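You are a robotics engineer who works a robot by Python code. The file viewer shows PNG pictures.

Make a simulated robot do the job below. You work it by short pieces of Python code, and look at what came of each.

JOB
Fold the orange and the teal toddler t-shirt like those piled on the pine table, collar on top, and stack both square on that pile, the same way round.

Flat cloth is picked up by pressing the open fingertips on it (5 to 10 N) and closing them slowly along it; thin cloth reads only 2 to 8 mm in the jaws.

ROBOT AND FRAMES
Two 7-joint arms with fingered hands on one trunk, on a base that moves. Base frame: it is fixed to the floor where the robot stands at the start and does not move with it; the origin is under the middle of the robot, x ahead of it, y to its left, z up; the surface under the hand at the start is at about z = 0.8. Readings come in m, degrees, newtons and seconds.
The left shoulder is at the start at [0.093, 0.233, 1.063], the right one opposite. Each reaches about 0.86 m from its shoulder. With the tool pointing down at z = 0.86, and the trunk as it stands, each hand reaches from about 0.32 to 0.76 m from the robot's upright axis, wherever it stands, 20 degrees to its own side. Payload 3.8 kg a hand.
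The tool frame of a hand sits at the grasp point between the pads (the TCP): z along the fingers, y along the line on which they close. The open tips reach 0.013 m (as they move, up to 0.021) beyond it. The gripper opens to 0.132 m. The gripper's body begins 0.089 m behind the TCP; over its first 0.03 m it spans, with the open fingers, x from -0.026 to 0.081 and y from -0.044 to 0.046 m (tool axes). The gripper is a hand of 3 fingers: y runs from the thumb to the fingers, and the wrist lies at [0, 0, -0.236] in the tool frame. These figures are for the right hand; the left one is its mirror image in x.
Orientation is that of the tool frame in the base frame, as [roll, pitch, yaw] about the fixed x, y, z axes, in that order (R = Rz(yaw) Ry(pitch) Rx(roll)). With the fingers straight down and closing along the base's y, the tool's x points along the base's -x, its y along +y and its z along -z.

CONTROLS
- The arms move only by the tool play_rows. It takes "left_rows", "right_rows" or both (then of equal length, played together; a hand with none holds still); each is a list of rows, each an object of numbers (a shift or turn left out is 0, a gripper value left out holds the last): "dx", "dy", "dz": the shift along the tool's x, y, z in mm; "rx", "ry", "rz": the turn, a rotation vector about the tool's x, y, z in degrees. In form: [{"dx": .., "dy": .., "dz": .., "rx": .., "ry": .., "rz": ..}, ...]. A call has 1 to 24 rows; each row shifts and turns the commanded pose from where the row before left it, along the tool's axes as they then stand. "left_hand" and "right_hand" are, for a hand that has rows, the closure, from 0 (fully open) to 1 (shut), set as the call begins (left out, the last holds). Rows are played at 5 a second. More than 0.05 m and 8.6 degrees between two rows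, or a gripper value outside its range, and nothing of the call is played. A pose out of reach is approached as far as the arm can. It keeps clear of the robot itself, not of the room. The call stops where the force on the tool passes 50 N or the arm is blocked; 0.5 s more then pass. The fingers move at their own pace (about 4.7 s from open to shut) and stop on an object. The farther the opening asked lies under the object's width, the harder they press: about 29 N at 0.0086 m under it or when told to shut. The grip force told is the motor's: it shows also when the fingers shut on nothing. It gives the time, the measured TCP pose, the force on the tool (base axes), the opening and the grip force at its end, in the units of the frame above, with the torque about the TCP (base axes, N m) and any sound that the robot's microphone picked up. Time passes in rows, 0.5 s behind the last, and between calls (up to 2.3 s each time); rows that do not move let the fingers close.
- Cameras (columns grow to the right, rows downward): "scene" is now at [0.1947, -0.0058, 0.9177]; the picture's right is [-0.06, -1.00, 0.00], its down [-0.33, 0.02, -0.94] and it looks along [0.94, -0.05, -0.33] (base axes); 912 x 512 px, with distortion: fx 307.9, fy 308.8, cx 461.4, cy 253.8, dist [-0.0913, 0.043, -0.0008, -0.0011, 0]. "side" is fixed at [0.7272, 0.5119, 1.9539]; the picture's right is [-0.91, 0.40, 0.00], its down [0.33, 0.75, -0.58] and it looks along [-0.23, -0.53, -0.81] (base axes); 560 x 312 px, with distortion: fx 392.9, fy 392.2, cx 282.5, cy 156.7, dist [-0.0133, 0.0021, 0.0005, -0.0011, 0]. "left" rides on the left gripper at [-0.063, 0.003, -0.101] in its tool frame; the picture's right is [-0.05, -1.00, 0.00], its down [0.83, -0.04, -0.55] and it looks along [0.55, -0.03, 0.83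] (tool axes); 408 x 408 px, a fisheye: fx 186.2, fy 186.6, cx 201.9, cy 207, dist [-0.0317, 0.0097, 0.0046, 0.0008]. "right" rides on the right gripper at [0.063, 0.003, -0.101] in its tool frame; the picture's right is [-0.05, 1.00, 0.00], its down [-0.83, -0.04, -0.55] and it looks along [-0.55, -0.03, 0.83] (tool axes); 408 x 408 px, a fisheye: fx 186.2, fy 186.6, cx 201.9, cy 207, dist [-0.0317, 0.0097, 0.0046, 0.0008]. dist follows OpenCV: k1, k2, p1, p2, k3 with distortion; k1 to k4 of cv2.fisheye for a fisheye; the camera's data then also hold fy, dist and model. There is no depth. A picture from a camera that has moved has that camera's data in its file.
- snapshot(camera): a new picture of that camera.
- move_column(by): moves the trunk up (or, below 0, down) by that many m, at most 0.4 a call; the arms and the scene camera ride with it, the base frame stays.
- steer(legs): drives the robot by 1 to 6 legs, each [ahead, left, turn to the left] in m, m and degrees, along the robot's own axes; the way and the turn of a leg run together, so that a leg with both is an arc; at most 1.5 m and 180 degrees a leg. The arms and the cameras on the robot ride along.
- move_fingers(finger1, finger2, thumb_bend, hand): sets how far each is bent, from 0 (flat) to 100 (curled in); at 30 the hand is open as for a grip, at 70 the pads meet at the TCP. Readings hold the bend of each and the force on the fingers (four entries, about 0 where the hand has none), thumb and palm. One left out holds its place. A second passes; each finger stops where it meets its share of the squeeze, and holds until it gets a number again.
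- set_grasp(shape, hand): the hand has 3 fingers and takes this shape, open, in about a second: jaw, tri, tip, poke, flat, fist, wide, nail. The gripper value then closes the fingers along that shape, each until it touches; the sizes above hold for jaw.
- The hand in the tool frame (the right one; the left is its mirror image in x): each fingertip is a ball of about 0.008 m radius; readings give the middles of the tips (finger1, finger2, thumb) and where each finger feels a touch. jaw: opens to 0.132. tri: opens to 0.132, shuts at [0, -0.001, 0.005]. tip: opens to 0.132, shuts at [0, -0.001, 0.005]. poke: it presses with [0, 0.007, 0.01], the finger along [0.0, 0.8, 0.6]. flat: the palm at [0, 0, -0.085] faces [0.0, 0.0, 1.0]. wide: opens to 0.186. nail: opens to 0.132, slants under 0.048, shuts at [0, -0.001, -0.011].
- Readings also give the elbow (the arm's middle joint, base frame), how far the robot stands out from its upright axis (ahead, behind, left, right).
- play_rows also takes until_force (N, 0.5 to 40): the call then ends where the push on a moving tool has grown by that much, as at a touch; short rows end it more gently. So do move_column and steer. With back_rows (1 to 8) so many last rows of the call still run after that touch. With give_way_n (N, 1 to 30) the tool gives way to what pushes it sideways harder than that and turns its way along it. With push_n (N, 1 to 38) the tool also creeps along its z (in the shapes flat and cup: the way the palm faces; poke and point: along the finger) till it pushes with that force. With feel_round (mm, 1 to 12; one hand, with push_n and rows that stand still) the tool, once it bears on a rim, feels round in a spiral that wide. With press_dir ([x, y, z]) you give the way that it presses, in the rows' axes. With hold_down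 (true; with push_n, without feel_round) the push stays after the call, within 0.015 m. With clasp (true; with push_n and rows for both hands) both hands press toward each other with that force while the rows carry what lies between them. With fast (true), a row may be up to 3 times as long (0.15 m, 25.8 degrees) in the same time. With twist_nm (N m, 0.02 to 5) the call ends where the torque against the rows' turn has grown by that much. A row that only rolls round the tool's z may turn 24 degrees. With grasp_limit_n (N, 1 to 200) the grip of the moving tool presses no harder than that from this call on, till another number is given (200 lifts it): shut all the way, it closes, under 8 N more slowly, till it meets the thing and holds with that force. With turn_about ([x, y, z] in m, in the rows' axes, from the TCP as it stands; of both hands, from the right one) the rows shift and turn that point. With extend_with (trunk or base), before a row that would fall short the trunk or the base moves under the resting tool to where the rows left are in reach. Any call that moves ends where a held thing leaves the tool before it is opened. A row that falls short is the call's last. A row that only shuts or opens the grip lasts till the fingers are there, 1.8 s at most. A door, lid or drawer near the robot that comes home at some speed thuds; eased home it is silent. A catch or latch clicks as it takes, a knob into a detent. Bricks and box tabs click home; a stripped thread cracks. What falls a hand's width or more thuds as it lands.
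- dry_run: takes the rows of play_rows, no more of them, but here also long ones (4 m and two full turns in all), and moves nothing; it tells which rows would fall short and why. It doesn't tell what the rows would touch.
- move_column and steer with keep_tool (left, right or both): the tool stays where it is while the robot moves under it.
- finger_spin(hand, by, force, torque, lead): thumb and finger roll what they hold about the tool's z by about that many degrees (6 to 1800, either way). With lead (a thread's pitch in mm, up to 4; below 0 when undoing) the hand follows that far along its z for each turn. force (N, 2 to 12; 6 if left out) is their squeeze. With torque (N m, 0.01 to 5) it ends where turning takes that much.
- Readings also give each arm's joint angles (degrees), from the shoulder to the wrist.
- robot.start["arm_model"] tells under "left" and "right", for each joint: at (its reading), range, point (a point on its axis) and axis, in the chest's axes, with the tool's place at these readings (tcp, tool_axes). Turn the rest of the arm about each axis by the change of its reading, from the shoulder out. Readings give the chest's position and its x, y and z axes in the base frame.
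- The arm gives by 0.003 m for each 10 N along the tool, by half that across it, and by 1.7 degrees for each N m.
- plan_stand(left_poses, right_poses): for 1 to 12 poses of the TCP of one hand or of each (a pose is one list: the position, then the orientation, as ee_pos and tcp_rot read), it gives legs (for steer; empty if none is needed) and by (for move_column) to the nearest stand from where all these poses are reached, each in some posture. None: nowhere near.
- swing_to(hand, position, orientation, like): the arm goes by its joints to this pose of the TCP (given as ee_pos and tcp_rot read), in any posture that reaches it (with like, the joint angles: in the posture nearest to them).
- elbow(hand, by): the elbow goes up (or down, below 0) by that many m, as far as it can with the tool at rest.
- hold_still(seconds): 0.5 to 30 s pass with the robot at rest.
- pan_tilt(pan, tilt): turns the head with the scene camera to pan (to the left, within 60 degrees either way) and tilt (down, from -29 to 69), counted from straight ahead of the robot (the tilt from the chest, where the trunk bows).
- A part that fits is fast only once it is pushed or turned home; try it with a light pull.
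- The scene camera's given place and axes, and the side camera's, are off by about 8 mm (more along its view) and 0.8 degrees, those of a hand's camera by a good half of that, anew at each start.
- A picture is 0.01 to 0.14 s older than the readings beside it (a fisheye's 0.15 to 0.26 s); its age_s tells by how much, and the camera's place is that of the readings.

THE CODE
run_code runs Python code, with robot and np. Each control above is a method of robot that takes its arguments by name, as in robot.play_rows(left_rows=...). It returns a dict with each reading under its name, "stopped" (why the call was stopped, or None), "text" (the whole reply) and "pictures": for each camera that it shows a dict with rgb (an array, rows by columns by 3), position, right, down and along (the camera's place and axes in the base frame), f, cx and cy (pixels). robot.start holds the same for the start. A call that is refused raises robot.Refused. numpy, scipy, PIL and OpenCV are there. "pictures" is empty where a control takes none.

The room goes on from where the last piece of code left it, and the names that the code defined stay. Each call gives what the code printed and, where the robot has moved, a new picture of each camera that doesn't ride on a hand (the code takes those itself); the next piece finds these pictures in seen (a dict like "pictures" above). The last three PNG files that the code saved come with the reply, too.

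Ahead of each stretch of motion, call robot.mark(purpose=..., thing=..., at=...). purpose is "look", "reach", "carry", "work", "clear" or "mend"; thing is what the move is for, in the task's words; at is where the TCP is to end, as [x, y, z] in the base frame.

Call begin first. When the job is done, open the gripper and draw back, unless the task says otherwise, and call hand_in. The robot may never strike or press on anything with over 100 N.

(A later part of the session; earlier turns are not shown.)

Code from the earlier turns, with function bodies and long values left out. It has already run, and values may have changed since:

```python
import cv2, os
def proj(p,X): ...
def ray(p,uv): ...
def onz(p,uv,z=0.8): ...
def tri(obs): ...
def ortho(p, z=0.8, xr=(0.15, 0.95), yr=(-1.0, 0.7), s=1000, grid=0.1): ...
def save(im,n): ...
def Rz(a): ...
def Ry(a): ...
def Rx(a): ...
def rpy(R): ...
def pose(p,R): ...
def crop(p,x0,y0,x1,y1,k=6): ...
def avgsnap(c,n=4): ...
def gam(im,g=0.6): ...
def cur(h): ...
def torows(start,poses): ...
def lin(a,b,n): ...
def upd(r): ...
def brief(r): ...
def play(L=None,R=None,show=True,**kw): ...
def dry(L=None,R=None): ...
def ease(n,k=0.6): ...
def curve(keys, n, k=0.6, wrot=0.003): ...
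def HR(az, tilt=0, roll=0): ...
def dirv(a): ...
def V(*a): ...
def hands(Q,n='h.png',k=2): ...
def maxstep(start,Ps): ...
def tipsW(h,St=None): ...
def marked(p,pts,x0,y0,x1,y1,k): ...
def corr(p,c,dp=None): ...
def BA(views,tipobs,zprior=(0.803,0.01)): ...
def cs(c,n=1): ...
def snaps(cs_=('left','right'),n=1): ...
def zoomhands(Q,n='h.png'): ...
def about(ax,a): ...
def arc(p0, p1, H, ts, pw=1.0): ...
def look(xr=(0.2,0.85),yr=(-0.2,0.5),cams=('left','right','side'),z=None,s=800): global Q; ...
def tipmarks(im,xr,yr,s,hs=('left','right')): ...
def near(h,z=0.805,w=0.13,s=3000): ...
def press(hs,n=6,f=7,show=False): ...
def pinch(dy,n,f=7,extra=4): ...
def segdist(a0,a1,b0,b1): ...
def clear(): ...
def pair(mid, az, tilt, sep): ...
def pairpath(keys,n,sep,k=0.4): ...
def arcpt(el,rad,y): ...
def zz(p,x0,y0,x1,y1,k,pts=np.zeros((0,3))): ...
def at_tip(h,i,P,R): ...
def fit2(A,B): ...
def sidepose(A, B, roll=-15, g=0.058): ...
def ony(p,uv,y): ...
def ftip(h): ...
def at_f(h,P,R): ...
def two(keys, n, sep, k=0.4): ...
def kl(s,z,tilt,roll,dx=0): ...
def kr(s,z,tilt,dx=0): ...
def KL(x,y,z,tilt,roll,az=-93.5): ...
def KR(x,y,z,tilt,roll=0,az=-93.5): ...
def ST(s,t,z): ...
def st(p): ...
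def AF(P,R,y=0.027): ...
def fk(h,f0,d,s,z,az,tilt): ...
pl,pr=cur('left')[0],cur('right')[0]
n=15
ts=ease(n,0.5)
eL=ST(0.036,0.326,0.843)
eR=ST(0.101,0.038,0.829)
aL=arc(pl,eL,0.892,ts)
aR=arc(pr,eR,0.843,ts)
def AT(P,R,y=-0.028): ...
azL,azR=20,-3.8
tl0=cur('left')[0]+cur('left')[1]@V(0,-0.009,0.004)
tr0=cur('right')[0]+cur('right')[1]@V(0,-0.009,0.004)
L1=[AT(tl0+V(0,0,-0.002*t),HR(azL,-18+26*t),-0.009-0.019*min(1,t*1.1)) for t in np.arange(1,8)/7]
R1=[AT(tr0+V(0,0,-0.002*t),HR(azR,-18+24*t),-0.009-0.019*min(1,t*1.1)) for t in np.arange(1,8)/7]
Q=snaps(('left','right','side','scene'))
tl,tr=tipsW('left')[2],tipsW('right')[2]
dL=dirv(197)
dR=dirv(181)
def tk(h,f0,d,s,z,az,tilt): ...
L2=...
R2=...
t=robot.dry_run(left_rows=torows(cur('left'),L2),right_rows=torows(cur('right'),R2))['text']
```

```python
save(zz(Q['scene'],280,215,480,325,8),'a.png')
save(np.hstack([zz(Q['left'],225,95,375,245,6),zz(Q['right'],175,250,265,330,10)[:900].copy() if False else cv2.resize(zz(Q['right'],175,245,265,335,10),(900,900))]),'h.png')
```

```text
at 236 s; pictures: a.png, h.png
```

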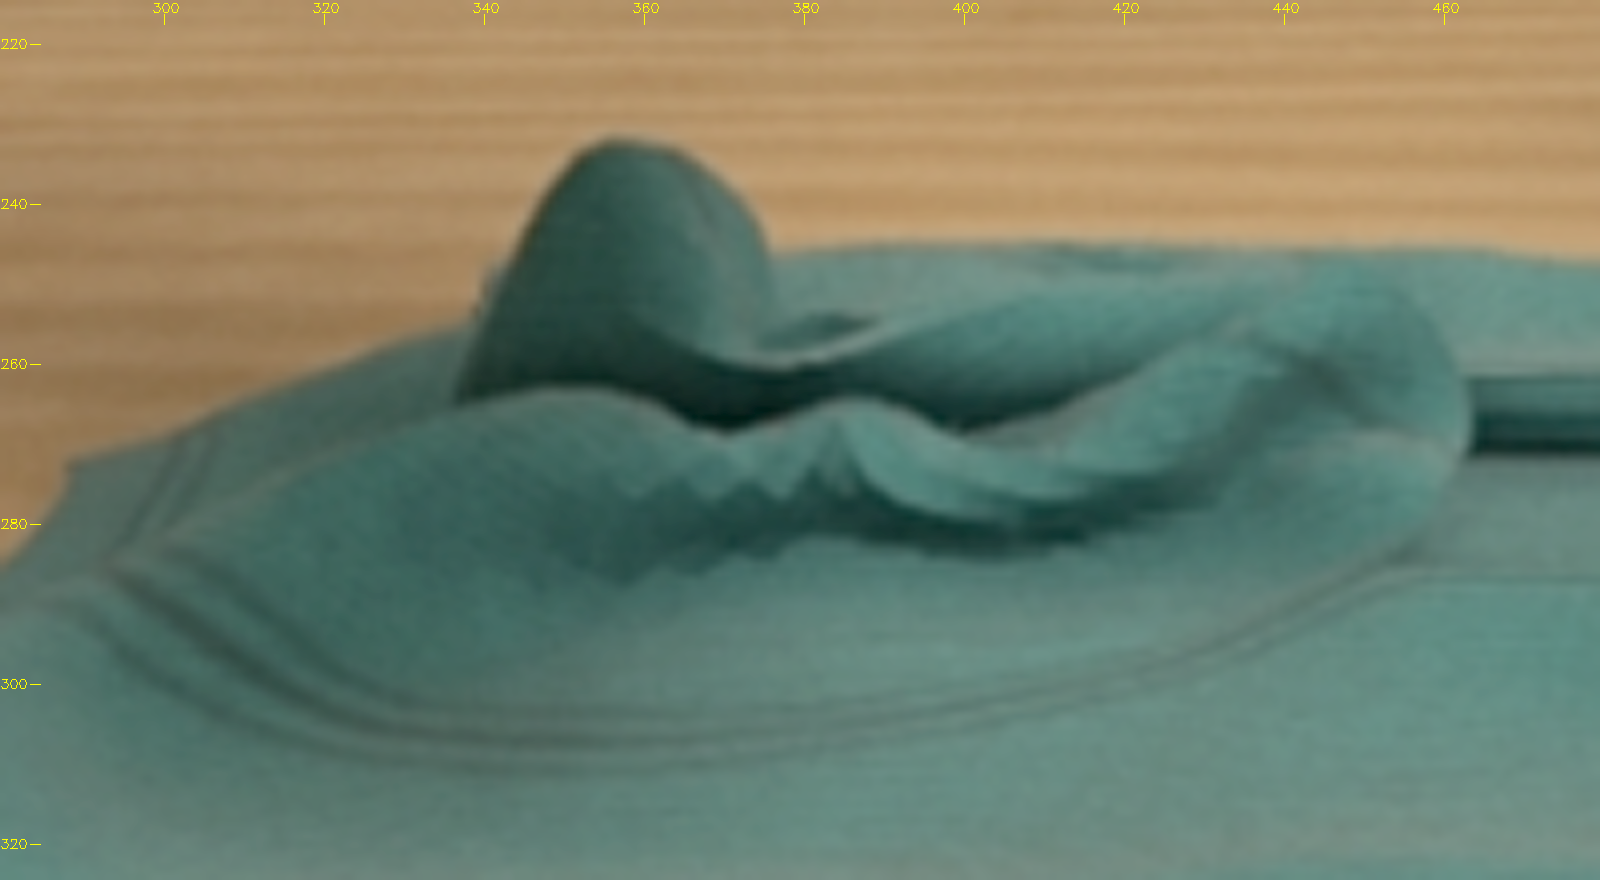

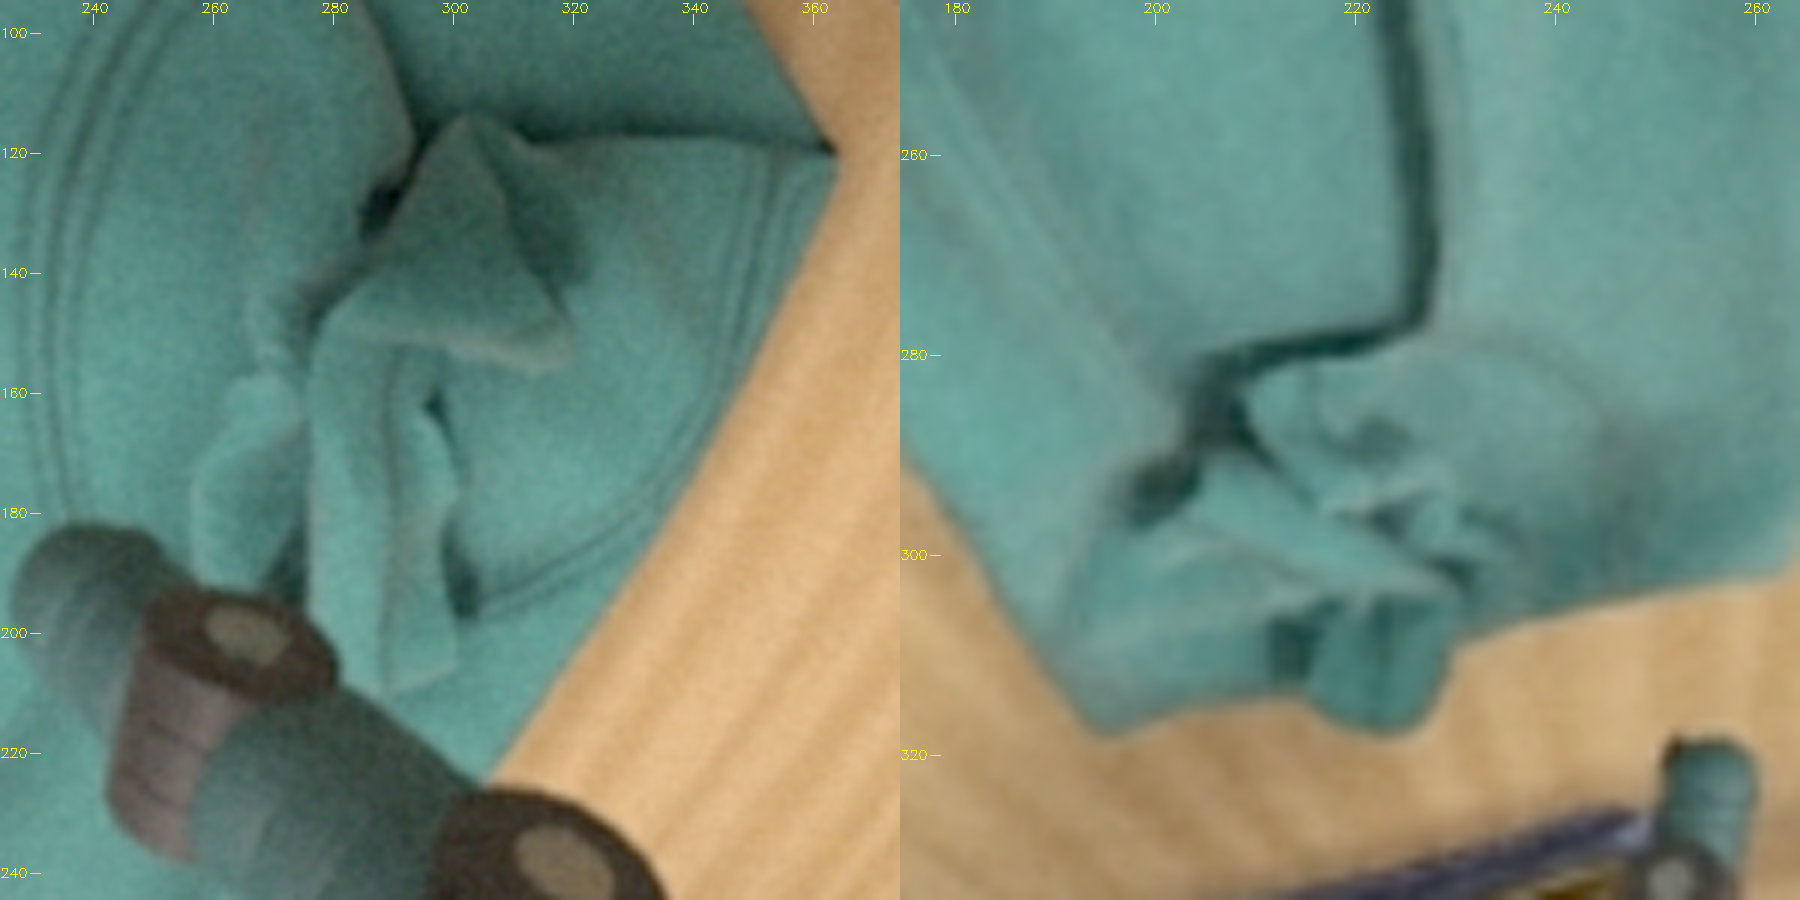

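```python
for uv,x in [((357,232),0.495),((377,258),0.49),((410,252),0.50),((385,264),0.465),((352,263),0.475),((420,246),0.55)]:
    D=ray(Q['scene'],[uv])[0];o=np.asarray(Q['scene']['position']);print(uv,np.round(o+D*(x-o[0])/D[0],3))
def TK(x,y,z,az=15,tilt=13): return at_tip('left',2,V(x,y,z),HR(az,tilt))
La=curve([cur('left'),TK(0.515,-0.585,0.875,12,10),TK(0.534,-0.578,0.845,15,12),TK(0.530,-0.580,0.8235)],8,0.4)
Lb=curve([La[-1],TK(0.505,-0.586,0.8235),TK(0.48,-0.592,0.828),TK(0.455,-0.599,0.828),TK(0.438,-0.604,0.828),TK(0.43,-0.604,0.85),TK(0.45,-0.59,0.89,0,8)],15,0.3)
L2=La+Lb; print(maxstep(cur('left'),L2))
t=robot.dry_run(left_rows=torows(cur('left'),L2))['text']; print(t[:300])
if 'every row is in reach' in t:
    robot.mark(purpose='mend',thing='teal t-shirt: lay the far cuff flat',at=[float(v) for v in L2[-1][0]])
    play(L2,None)
    look((0.28,0.68),(-0.98,-0.42),cams=('left','right'),s=1400,z=0.812)
    save(zz(Q['scene'],280,215,480,325,8),'a.png')
```

```text
(357, 232) [ 0.495 -0.576  0.855]
(377, 258) [ 0.49  -0.593  0.83 ]
(410, 252) [ 0.5   -0.622  0.832]
(385, 264) [ 0.465 -0.606  0.833]
(352, 263) [ 0.475 -0.574  0.832]
(420, 246) [ 0.55  -0.627  0.822]
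(np.float64(21.432954415367817), np.float64(3.171466567741963))
every row is in reach
left fingertips at the last pose, as now bent (base frame): [[0.395, -0.579, 0.897], [0.395, -0.603, 0.897], [0.449, -0.591, 0.89]]
t 241.2 stopped None base [0.0177, -0.654, 0.3]
  left [0.423, -0.5907, 0.8979] [171.9, -0.2, -89.8] F [0.4, -0.6, -0.7] gap 0.0368 grip 0.0 ff [0.0, 0.1, 0.0, 0.0, 0.0, 0.0] J [117.2, 53.9, -68.5, 113.0, -72.4, 94.8, 86.6]
  right [0.4374, -0.8841, 0.8984] [171.8, -0.1, -108.0] F [-0.1, -0.1, 0.2] gap 0.0374 grip 0.1 ff [0.0, 0.0, 0.1, 0.0, 0.0, 0.0] J [111.8, 84.1, -70.0, 119.1, 110.7, -92.2, -100.1]
  * left joints allow a turn about the tool's z of [260.0, -90.0]
  * stops so far 1
at 241 s; pictures: scene, side, h.png, o.png, a.png
```

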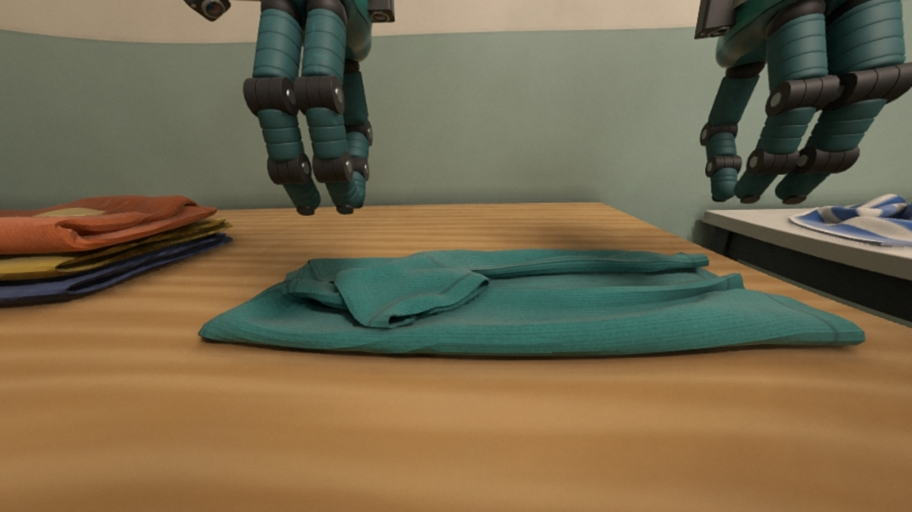

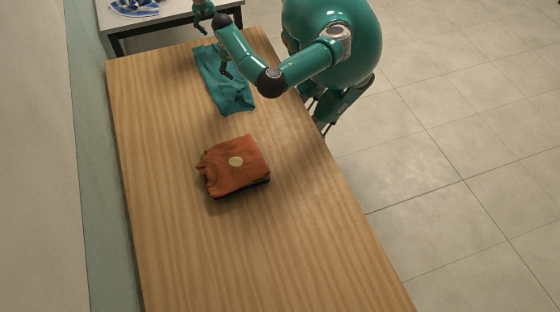

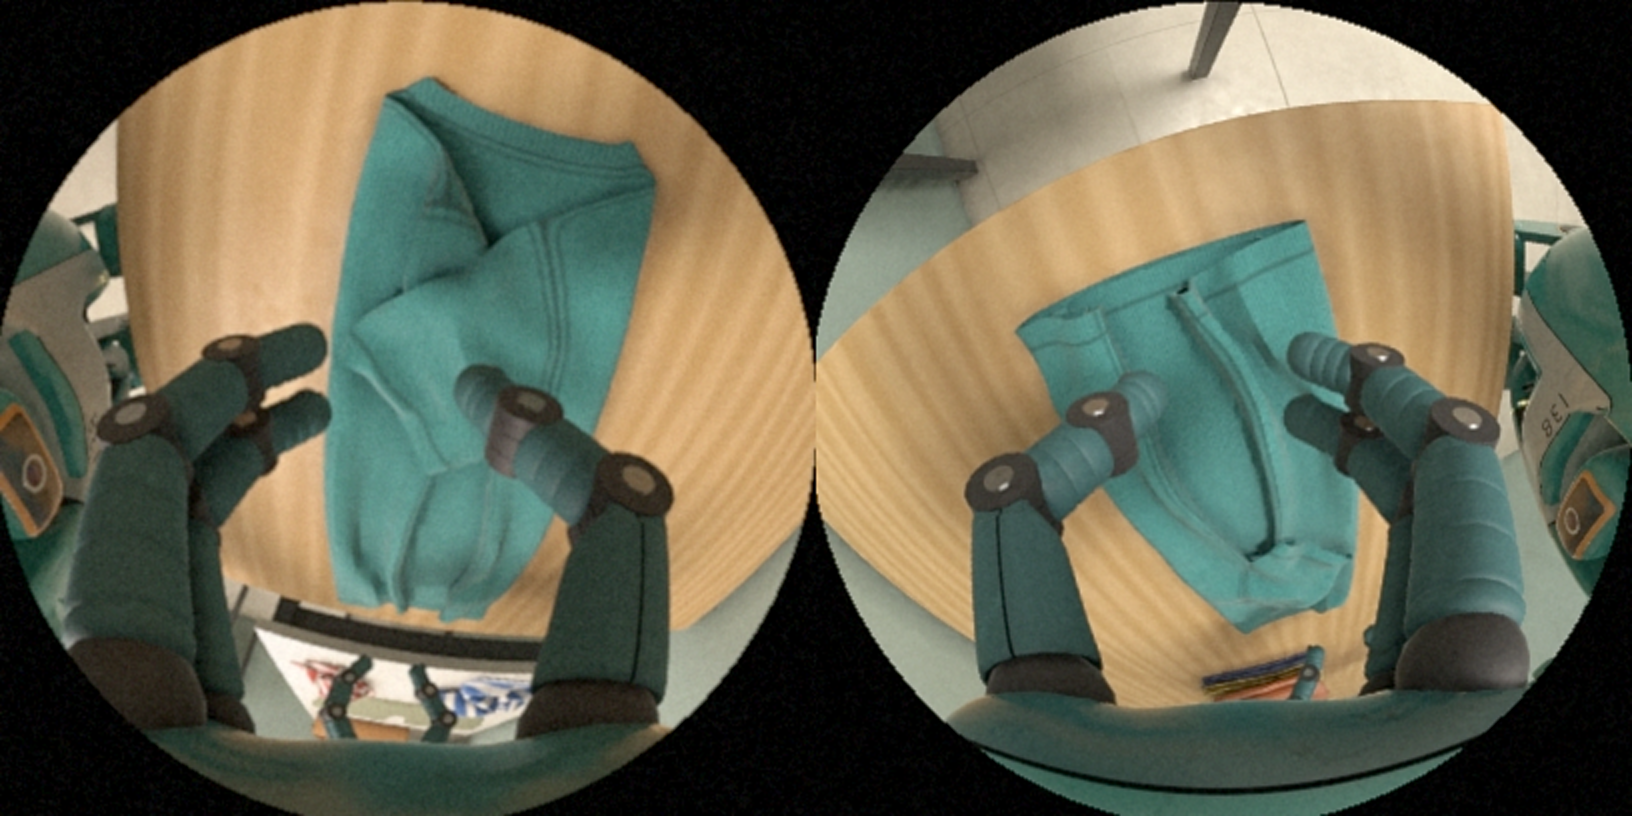

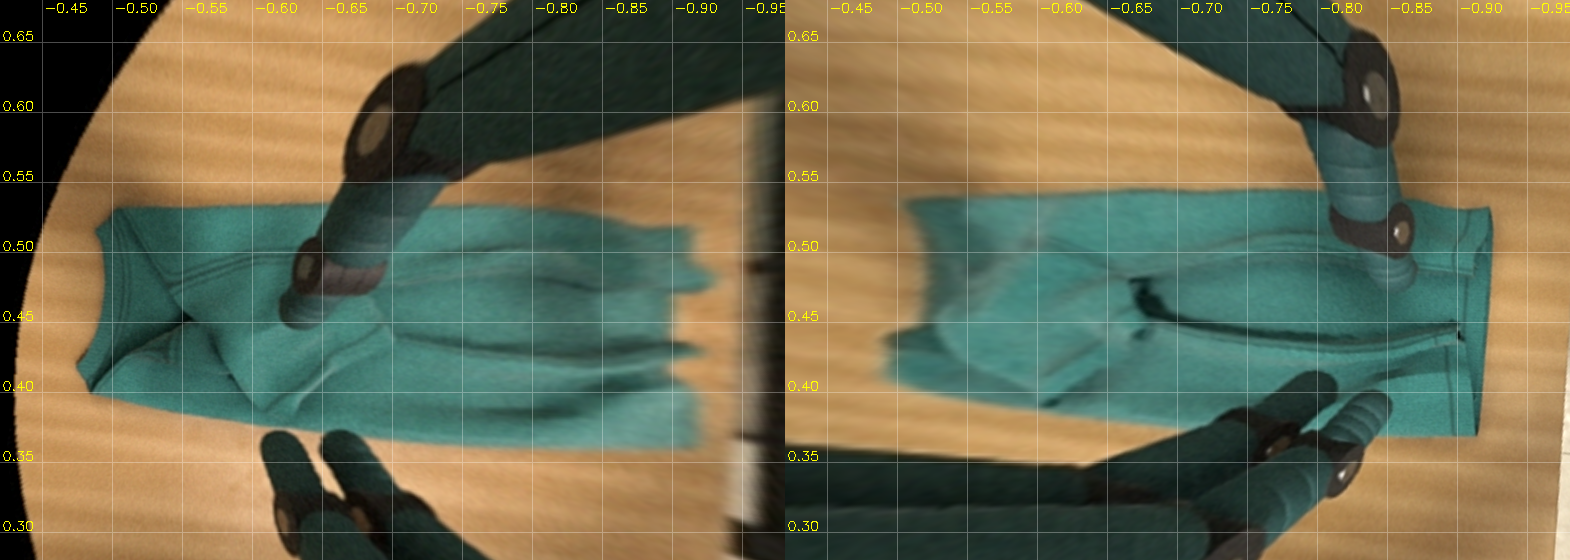

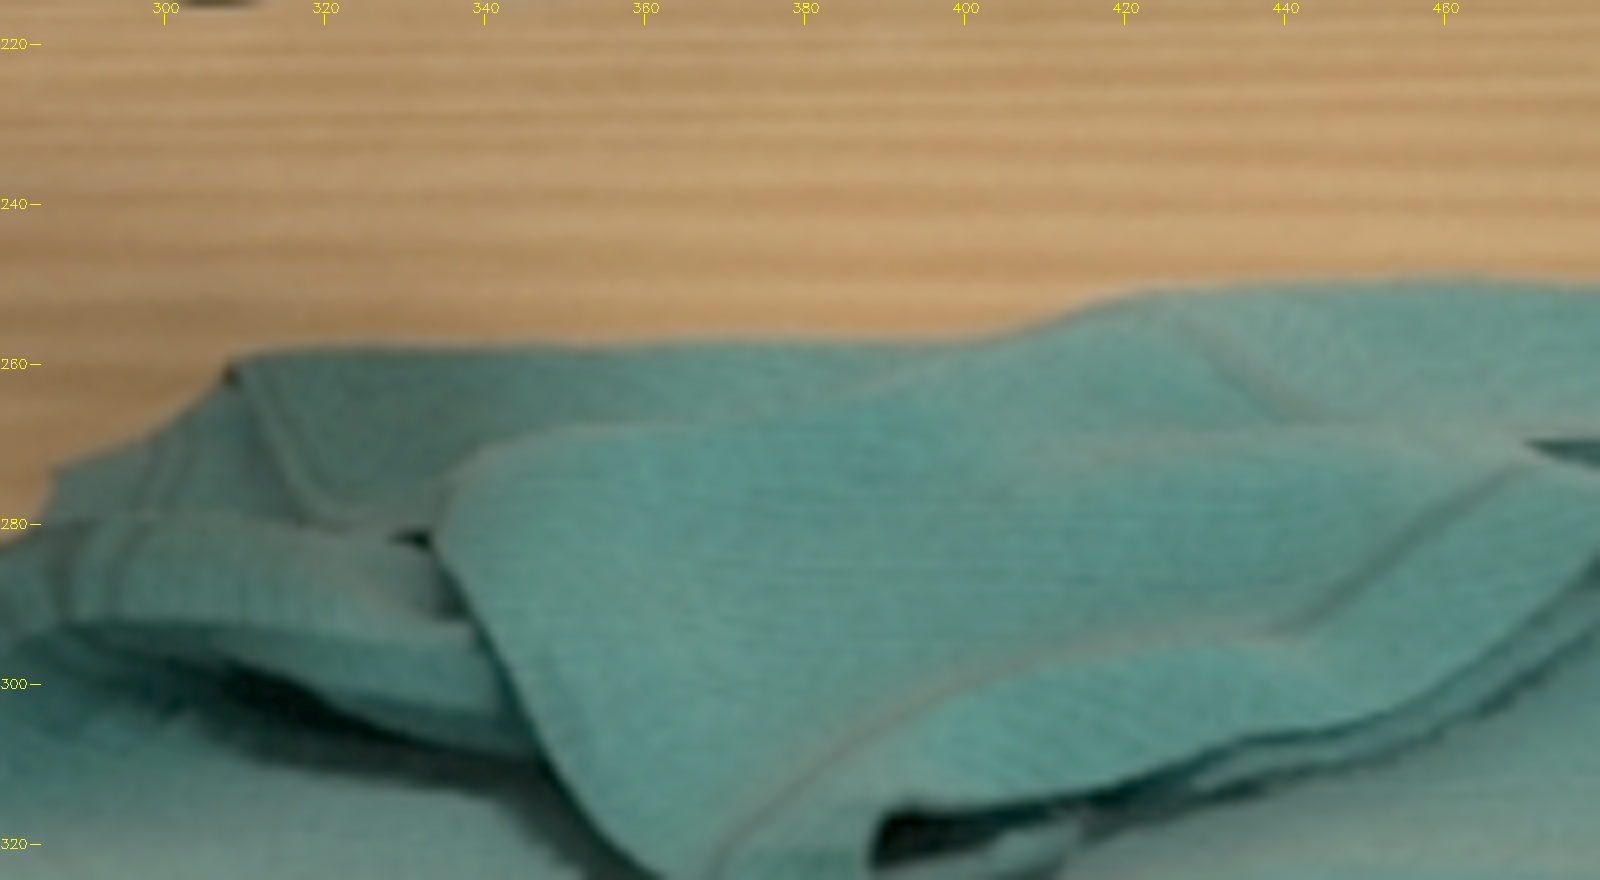

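```python
Rl=HR(-5,-3,-12); Rr=HR(-2,-10,3)
L2=curve([cur('left'),at_f('left',V(0.412,-0.506,0.865),Rl),at_f('left',V(0.413,-0.503,0.822),Rl)],11,0.5)
R2=curve([cur('right'),at_f('right',V(0.46,-0.70,0.888),HR(-6,-5,3)),at_f('right',V(0.483,-0.598,0.858),Rr),at_f('right',V(0.484,-0.594,0.825),Rr)],14,0.5)
L2=L2+[L2[-1]]*3
print(maxstep(cur('left'),L2),maxstep(cur('right'),R2))
t=robot.dry_run(left_rows=torows(cur('left'),L2),right_rows=torows(cur('right'),R2))['text']; print(t[:300])
if 'every row is in reach' in t:
    robot.mark(purpose='mend',thing='teal t-shirt: widen the far shoulder fold',at=[float(v) for v in R2[-1][0]])
    play(L2,R2)
    print(clear())
    look((0.28,0.68),(-0.80,-0.42),cams=('left','right'),s=1800,z=0.812)
```

```text
(np.float64(15.74022414284844), np.float64(2.788904862798851)) (np.float64(34.6501286064461), np.float64(2.86924958789497))
every row is in reach
left fingertips at the last pose, as now bent (base frame): [[0.414, -0.491, 0.82], [0.411, -0.514, 0.825], [0.466, -0.507, 0.826]]
right fingertips at the last pose, as now bent (base frame): [[0.483, -0.605, 0.825], [0.484, -0.581, 0.826], [0.537, -0.595, 0.836]]
t 244.5 stopped None base [0.0177, -0.654, 0.3]
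  left [0.4397, -0.5039, 0.8285] [-176.7, -11.8, -95.9] F [-0.1, -0.5, -1.0] gap 0.0368 grip 0.2 ff [0.0, 0.0, 0.1, 0.0, 0.0, 0.0] J [98.4, 76.8, -66.3, 128.0, -87.5, 74.7, 68.4]
  right [0.5095, -0.5942, 0.8343] [-170.0, 3.2, -91.4] F [0.2, -0.2, 0.5] gap 0.0374 grip 0.1 ff [0.0, 0.0, 0.0, 0.0, 0.0, 0.1] J [118.4, 33.7, -78.6, 96.8, 82.9, -83.3, -88.4]
  * left joints allow a turn about the tool's z of [240.0, -100.0]
  * right joints allow a turn about the tool's z of [270.0, -80.0]
  * stops so far 1
elbows {'left': array([ 0.322 , -0.1769,  1.075 ]), 'right': array([ 0.433 , -0.9029,  1.084 ])} fore-fore 0.156
None
at 244 s; pictures: scene, side, h.png, o.png
```

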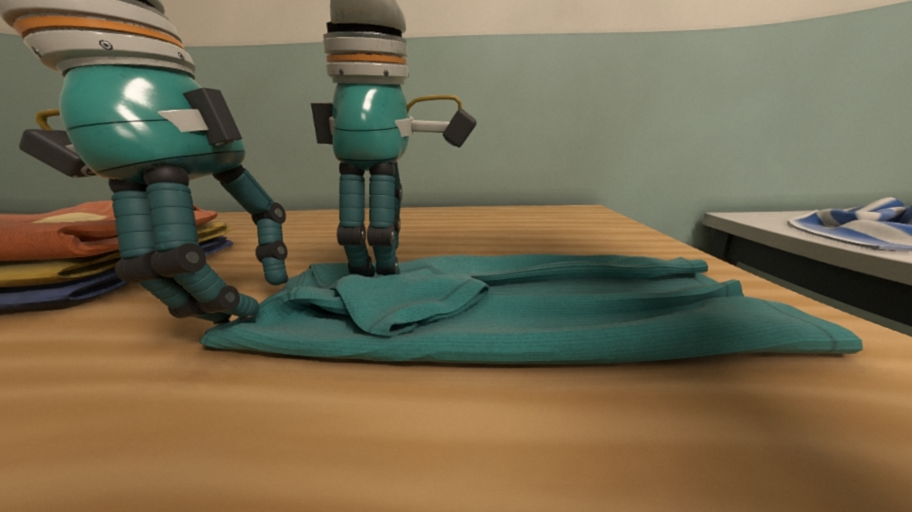

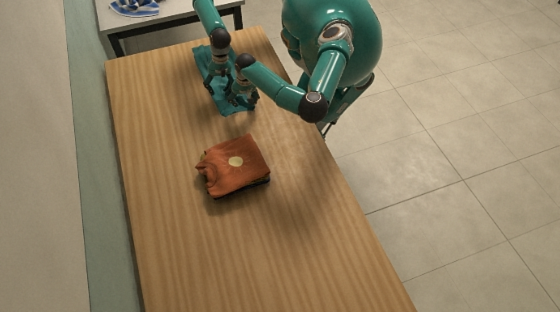

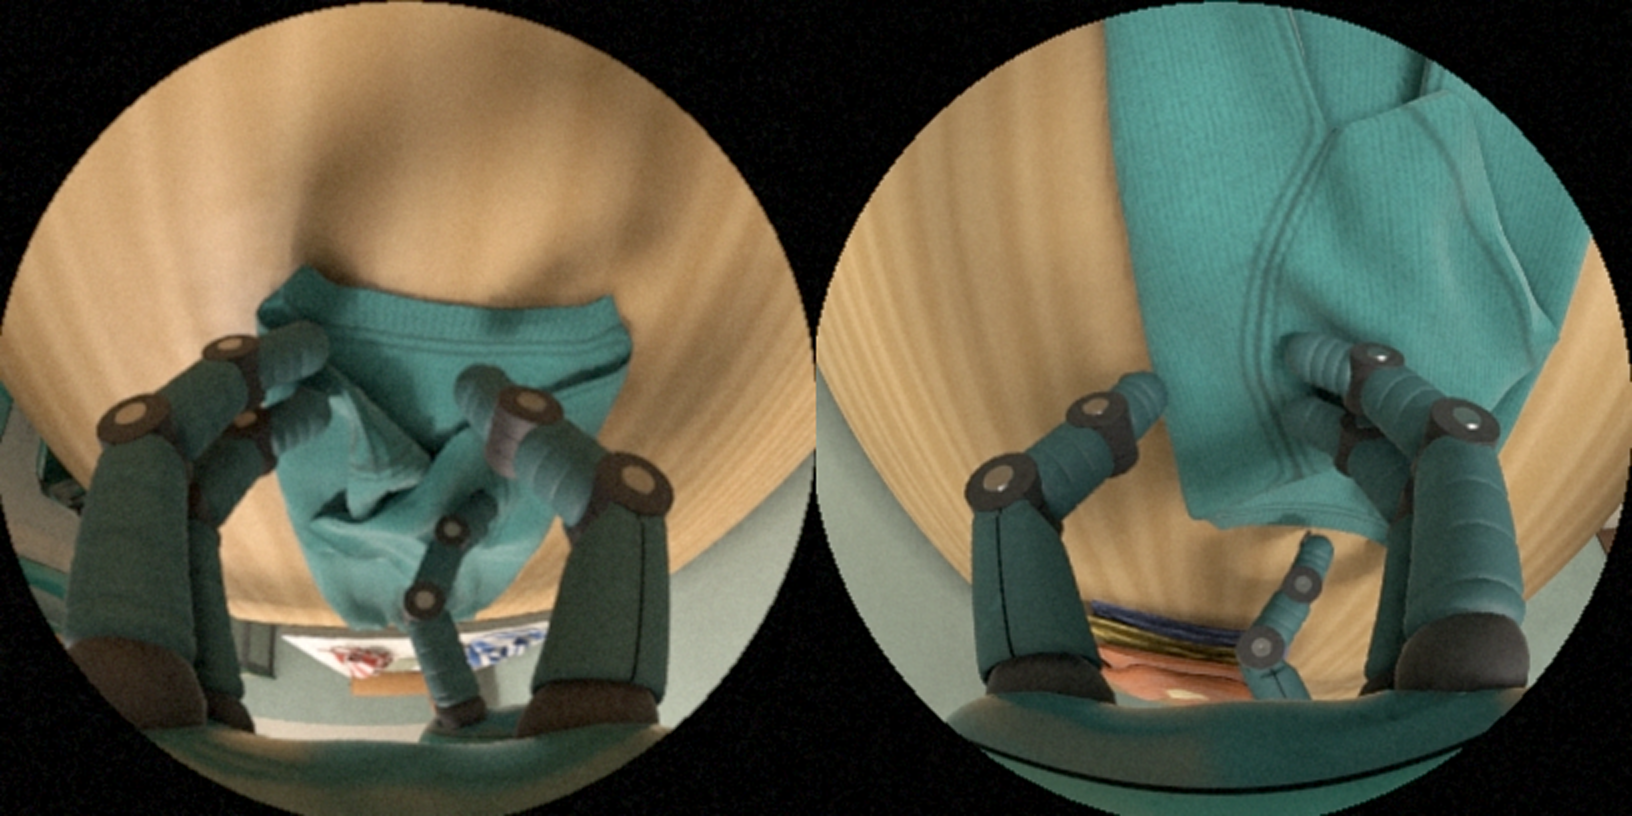

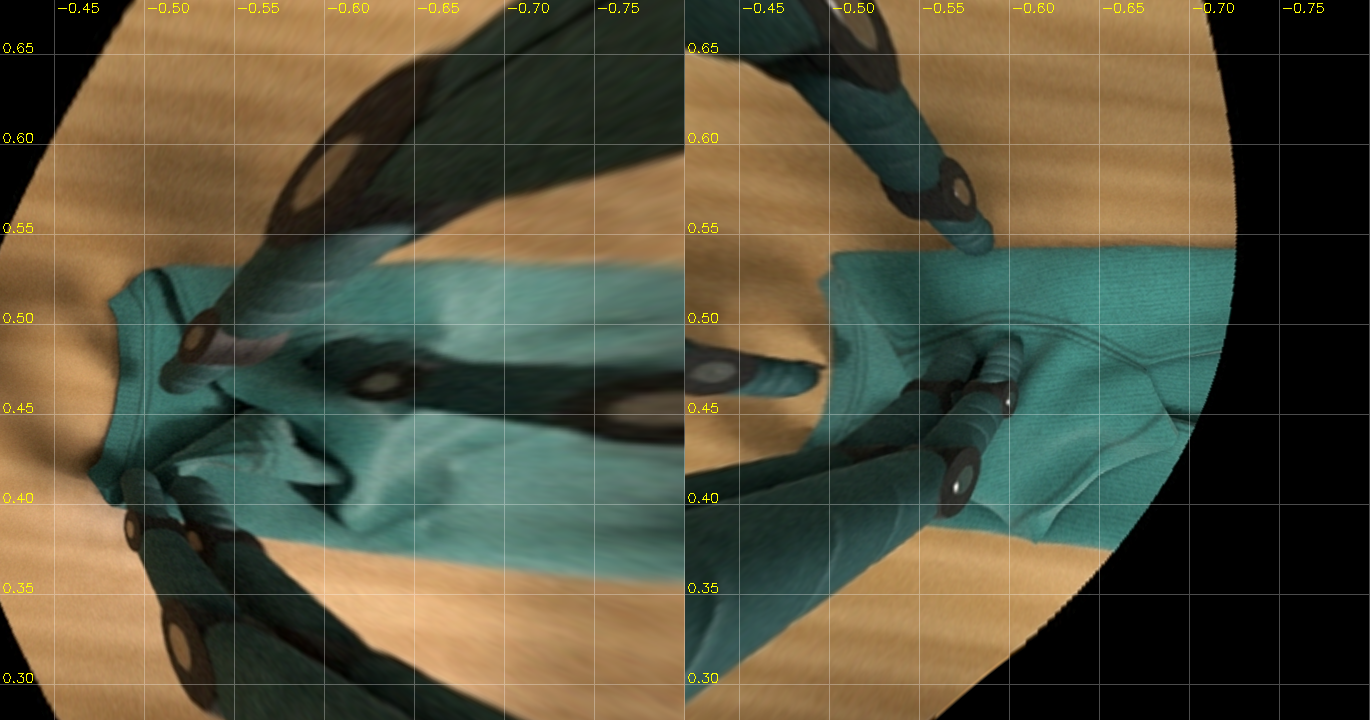

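```python
press(('left','right'),4,2.5,True); print(tipsW('left'),tipsW('right'))
p,R=cur('right'); d=dirv(11)*0.05
robot.mark(purpose='mend',thing='teal t-shirt: widen the far shoulder fold',at=[float(v) for v in p+d])
play([cur('left')]*8,[(p+d*t,R) for t in ease(8,0.4)],push_n=2.0)
print(tipsW('left'),tipsW('right'))
look((0.28,0.68),(-0.80,-0.42),cams=('left','right'),s=1800,z=0.812)
```

```text
t 245.7 stopped None base [0.0177, -0.654, 0.3]
  left [0.4396, -0.5051, 0.8234] [-176.8, -11.8, -95.9] F [0.1, -0.9, -1.2] gap 0.0368 grip 0.0 ff [0.0, 0.0, 0.1, 0.0, 0.1, 0.0] J [97.8, 76.4, -66.6, 127.9, -88.3, 74.4, 68.6]
  right [0.5095, -0.5947, 0.8309] [-170.0, 3.2, -91.4] F [0.2, 0.3, 0.4] gap 0.0374 grip 0.1 ff [0.1, 0.0, 0.1, 0.0, 0.0, 0.1] J [118.1, 33.7, -78.8, 96.9, 82.6, -83.0, -88.4]
  * left_mean force [0.12, -0.64, -1.09]
  * right_mean force [0.07, 0.01, 0.39]
  * left joints allow a turn about the tool's z of [240.0, -100.0]
  * right joints allow a turn about the tool's z of [270.0, -80.0]
  * stops so far 1
[[ 0.41472709 -0.49234941  0.81416903]
 [ 0.41191388 -0.51536124  0.81960058]
 [ 0.46737724 -0.50861198  0.82083466]] [[ 0.48301799 -0.60582415  0.82103813]
 [ 0.48578106 -0.58144391  0.82278719]
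 [ 0.53765988 -0.59501082  0.8313175 ]]
t 247.8 stopped None base [0.0177, -0.654, 0.3]
  left [0.4391, -0.5059, 0.8179] [-176.9, -11.7, -95.9] F [-0.6, 0.2, 2.6] gap 0.0365 grip 0.0 ff [0.0, 0.1, 0.0, 0.0, 0.0, 0.0] J [97.3, 76.0, -66.9, 127.8, -89.1, 74.1, 68.8]
  right [0.5597, -0.5843, 0.8254] [-170.1, 3.1, -91.4] F [-0.3, -0.2, 0.5] gap 0.0374 grip 0.1 ff [0.1, 0.1, 0.0, 0.0, 0.1, 0.1] J [117.6, 29.8, -78.5, 83.3, 82.8, -82.0, -98.3]
  * left joints allow a turn about the tool's z of [240.0, -100.0]
  * right joints allow a turn about the tool's z of [280.0, -70.0]
  * stops so far 1
[[ 0.41508932 -0.49322015  0.8091903 ]
 [ 0.41220014 -0.51605804  0.8144385 ]
 [ 0.46687205 -0.5094169   0.81528572]] [[ 0.53320152 -0.59544342  0.81560436]
 [ 0.53596532 -0.57105998  0.81730698]
 [ 0.58786061 -0.58460745  0.82576776]]
at 248 s; pictures: scene, side, h.png, o.png
```

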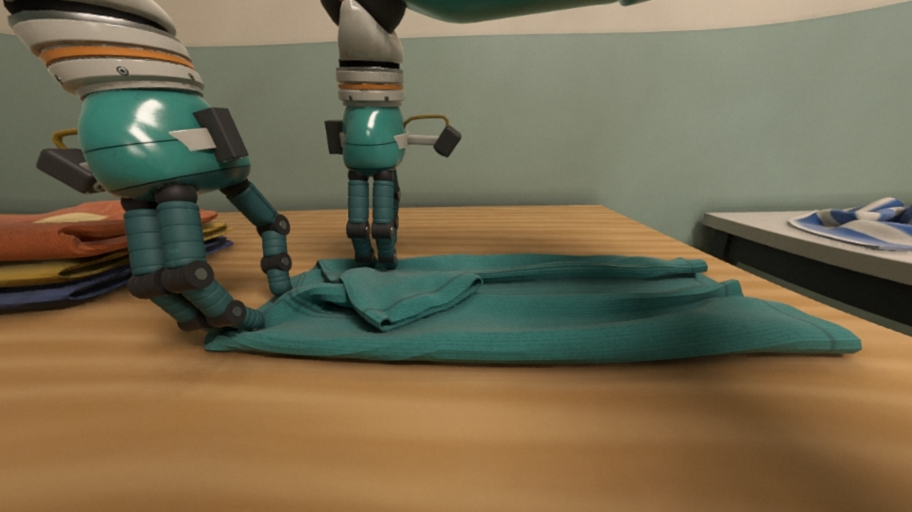

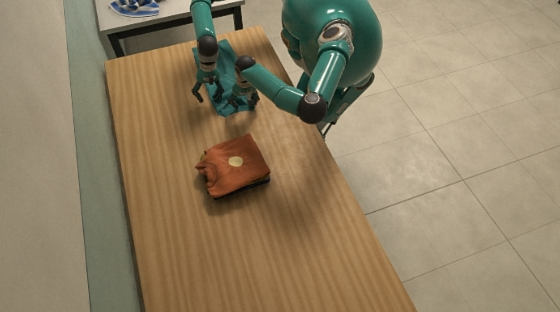

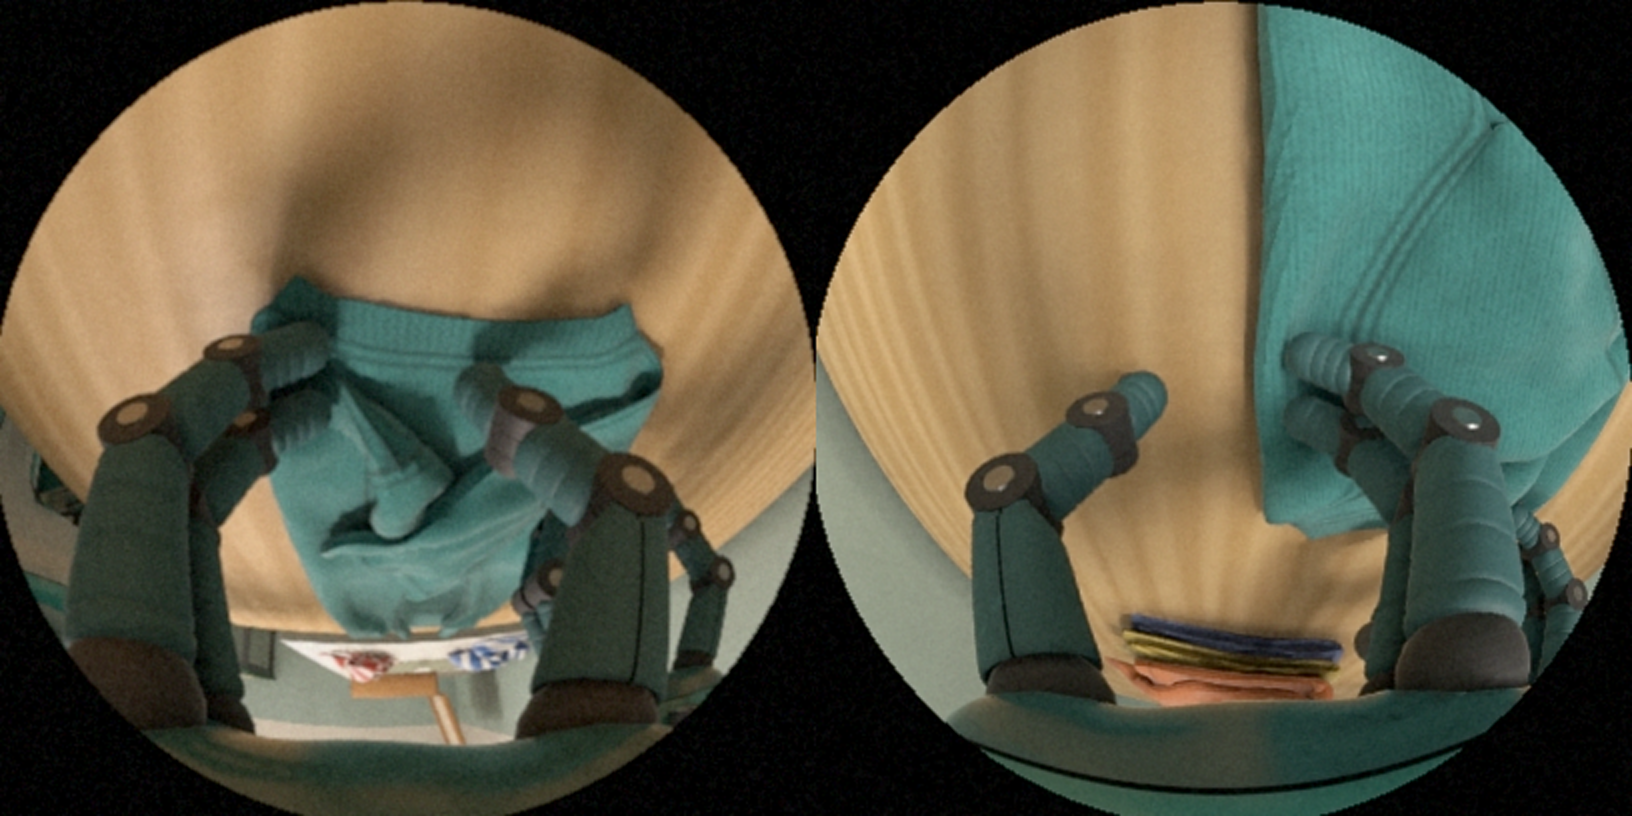

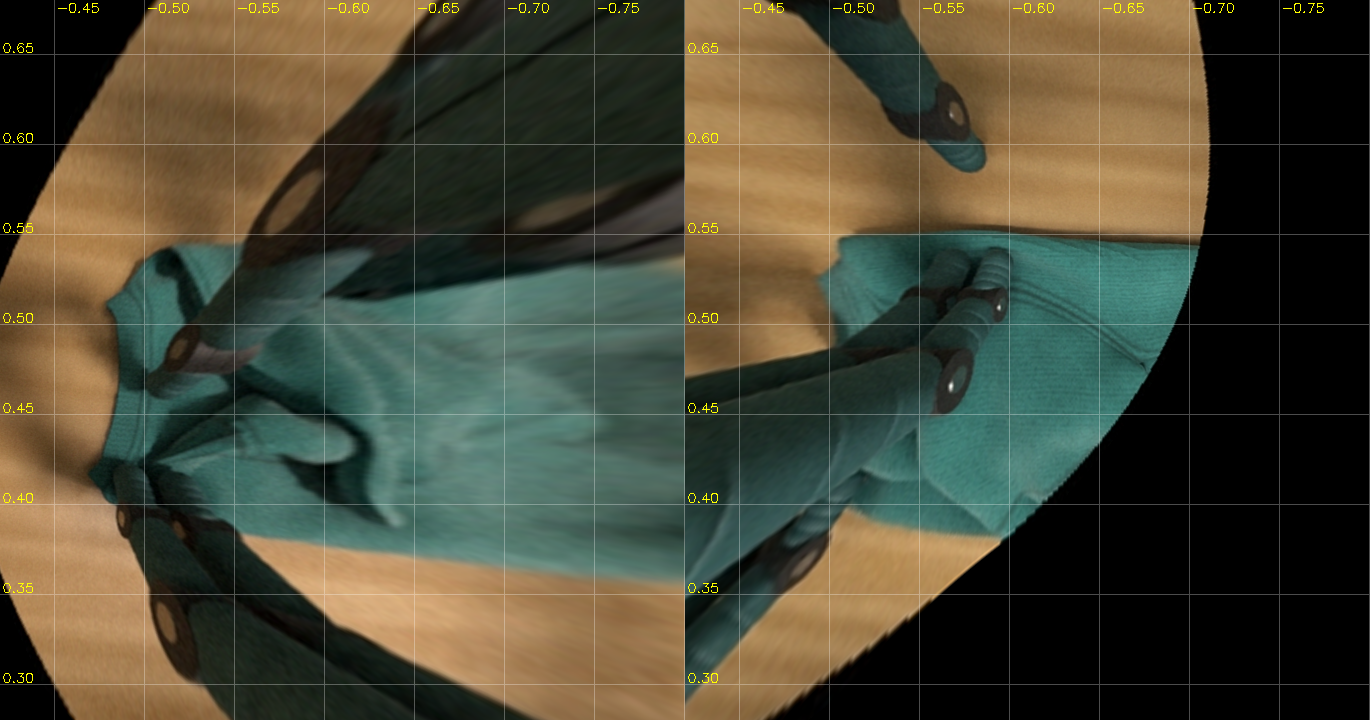

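```python
p,R=cur('right'); d=dirv(14)*0.026
robot.mark(purpose='mend',thing='teal t-shirt: widen the far shoulder fold',at=[float(v) for v in p+d])
play([cur('left')]*7,[(p,R)]*2+[(p+d*t,R) for t in ease(5,0.4)],push_n=3.0)
print(tipsW('left'),tipsW('right'))
look((0.28,0.68),(-0.80,-0.42),cams=('left','right'),s=1800,z=0.812)
```

```text
t 249.6 stopped None base [0.0177, -0.654, 0.3]
  left [0.4396, -0.5065, 0.8176] [-176.8, -11.7, -95.9] F [-0.1, -0.2, 4.1] gap 0.0365 grip 0.0 ff [0.1, 0.1, 0.1, 0.0, 0.0, 0.0] J [97.2, 75.8, -67.0, 127.7, -89.2, 74.1, 68.8]
  right [0.5846, -0.5788, 0.8244] [-170.2, 3.1, -91.5] F [-0.2, -0.1, 0.6] gap 0.0374 grip 0.0 ff [0.1, 0.0, 0.0, 0.0, 0.1, 0.0] J [117.7, 27.0, -78.1, 75.3, 83.1, -81.8, -103.6]
  * left joints allow a turn about the tool's z of [240.0, -100.0]
  * right joints allow a turn about the tool's z of [280.0, -60.0]
  * stops so far 1
[[ 0.41559968 -0.49383018  0.80884727]
 [ 0.41270966 -0.51666817  0.81409456]
 [ 0.4673777  -0.51000753  0.81503355]] [[ 0.55806613 -0.58989922  0.81465007]
 [ 0.56087315 -0.56552044  0.81634891]
 [ 0.61276067 -0.57915395  0.82471868]]
at 250 s; pictures: scene, side, h.png, o.png
```

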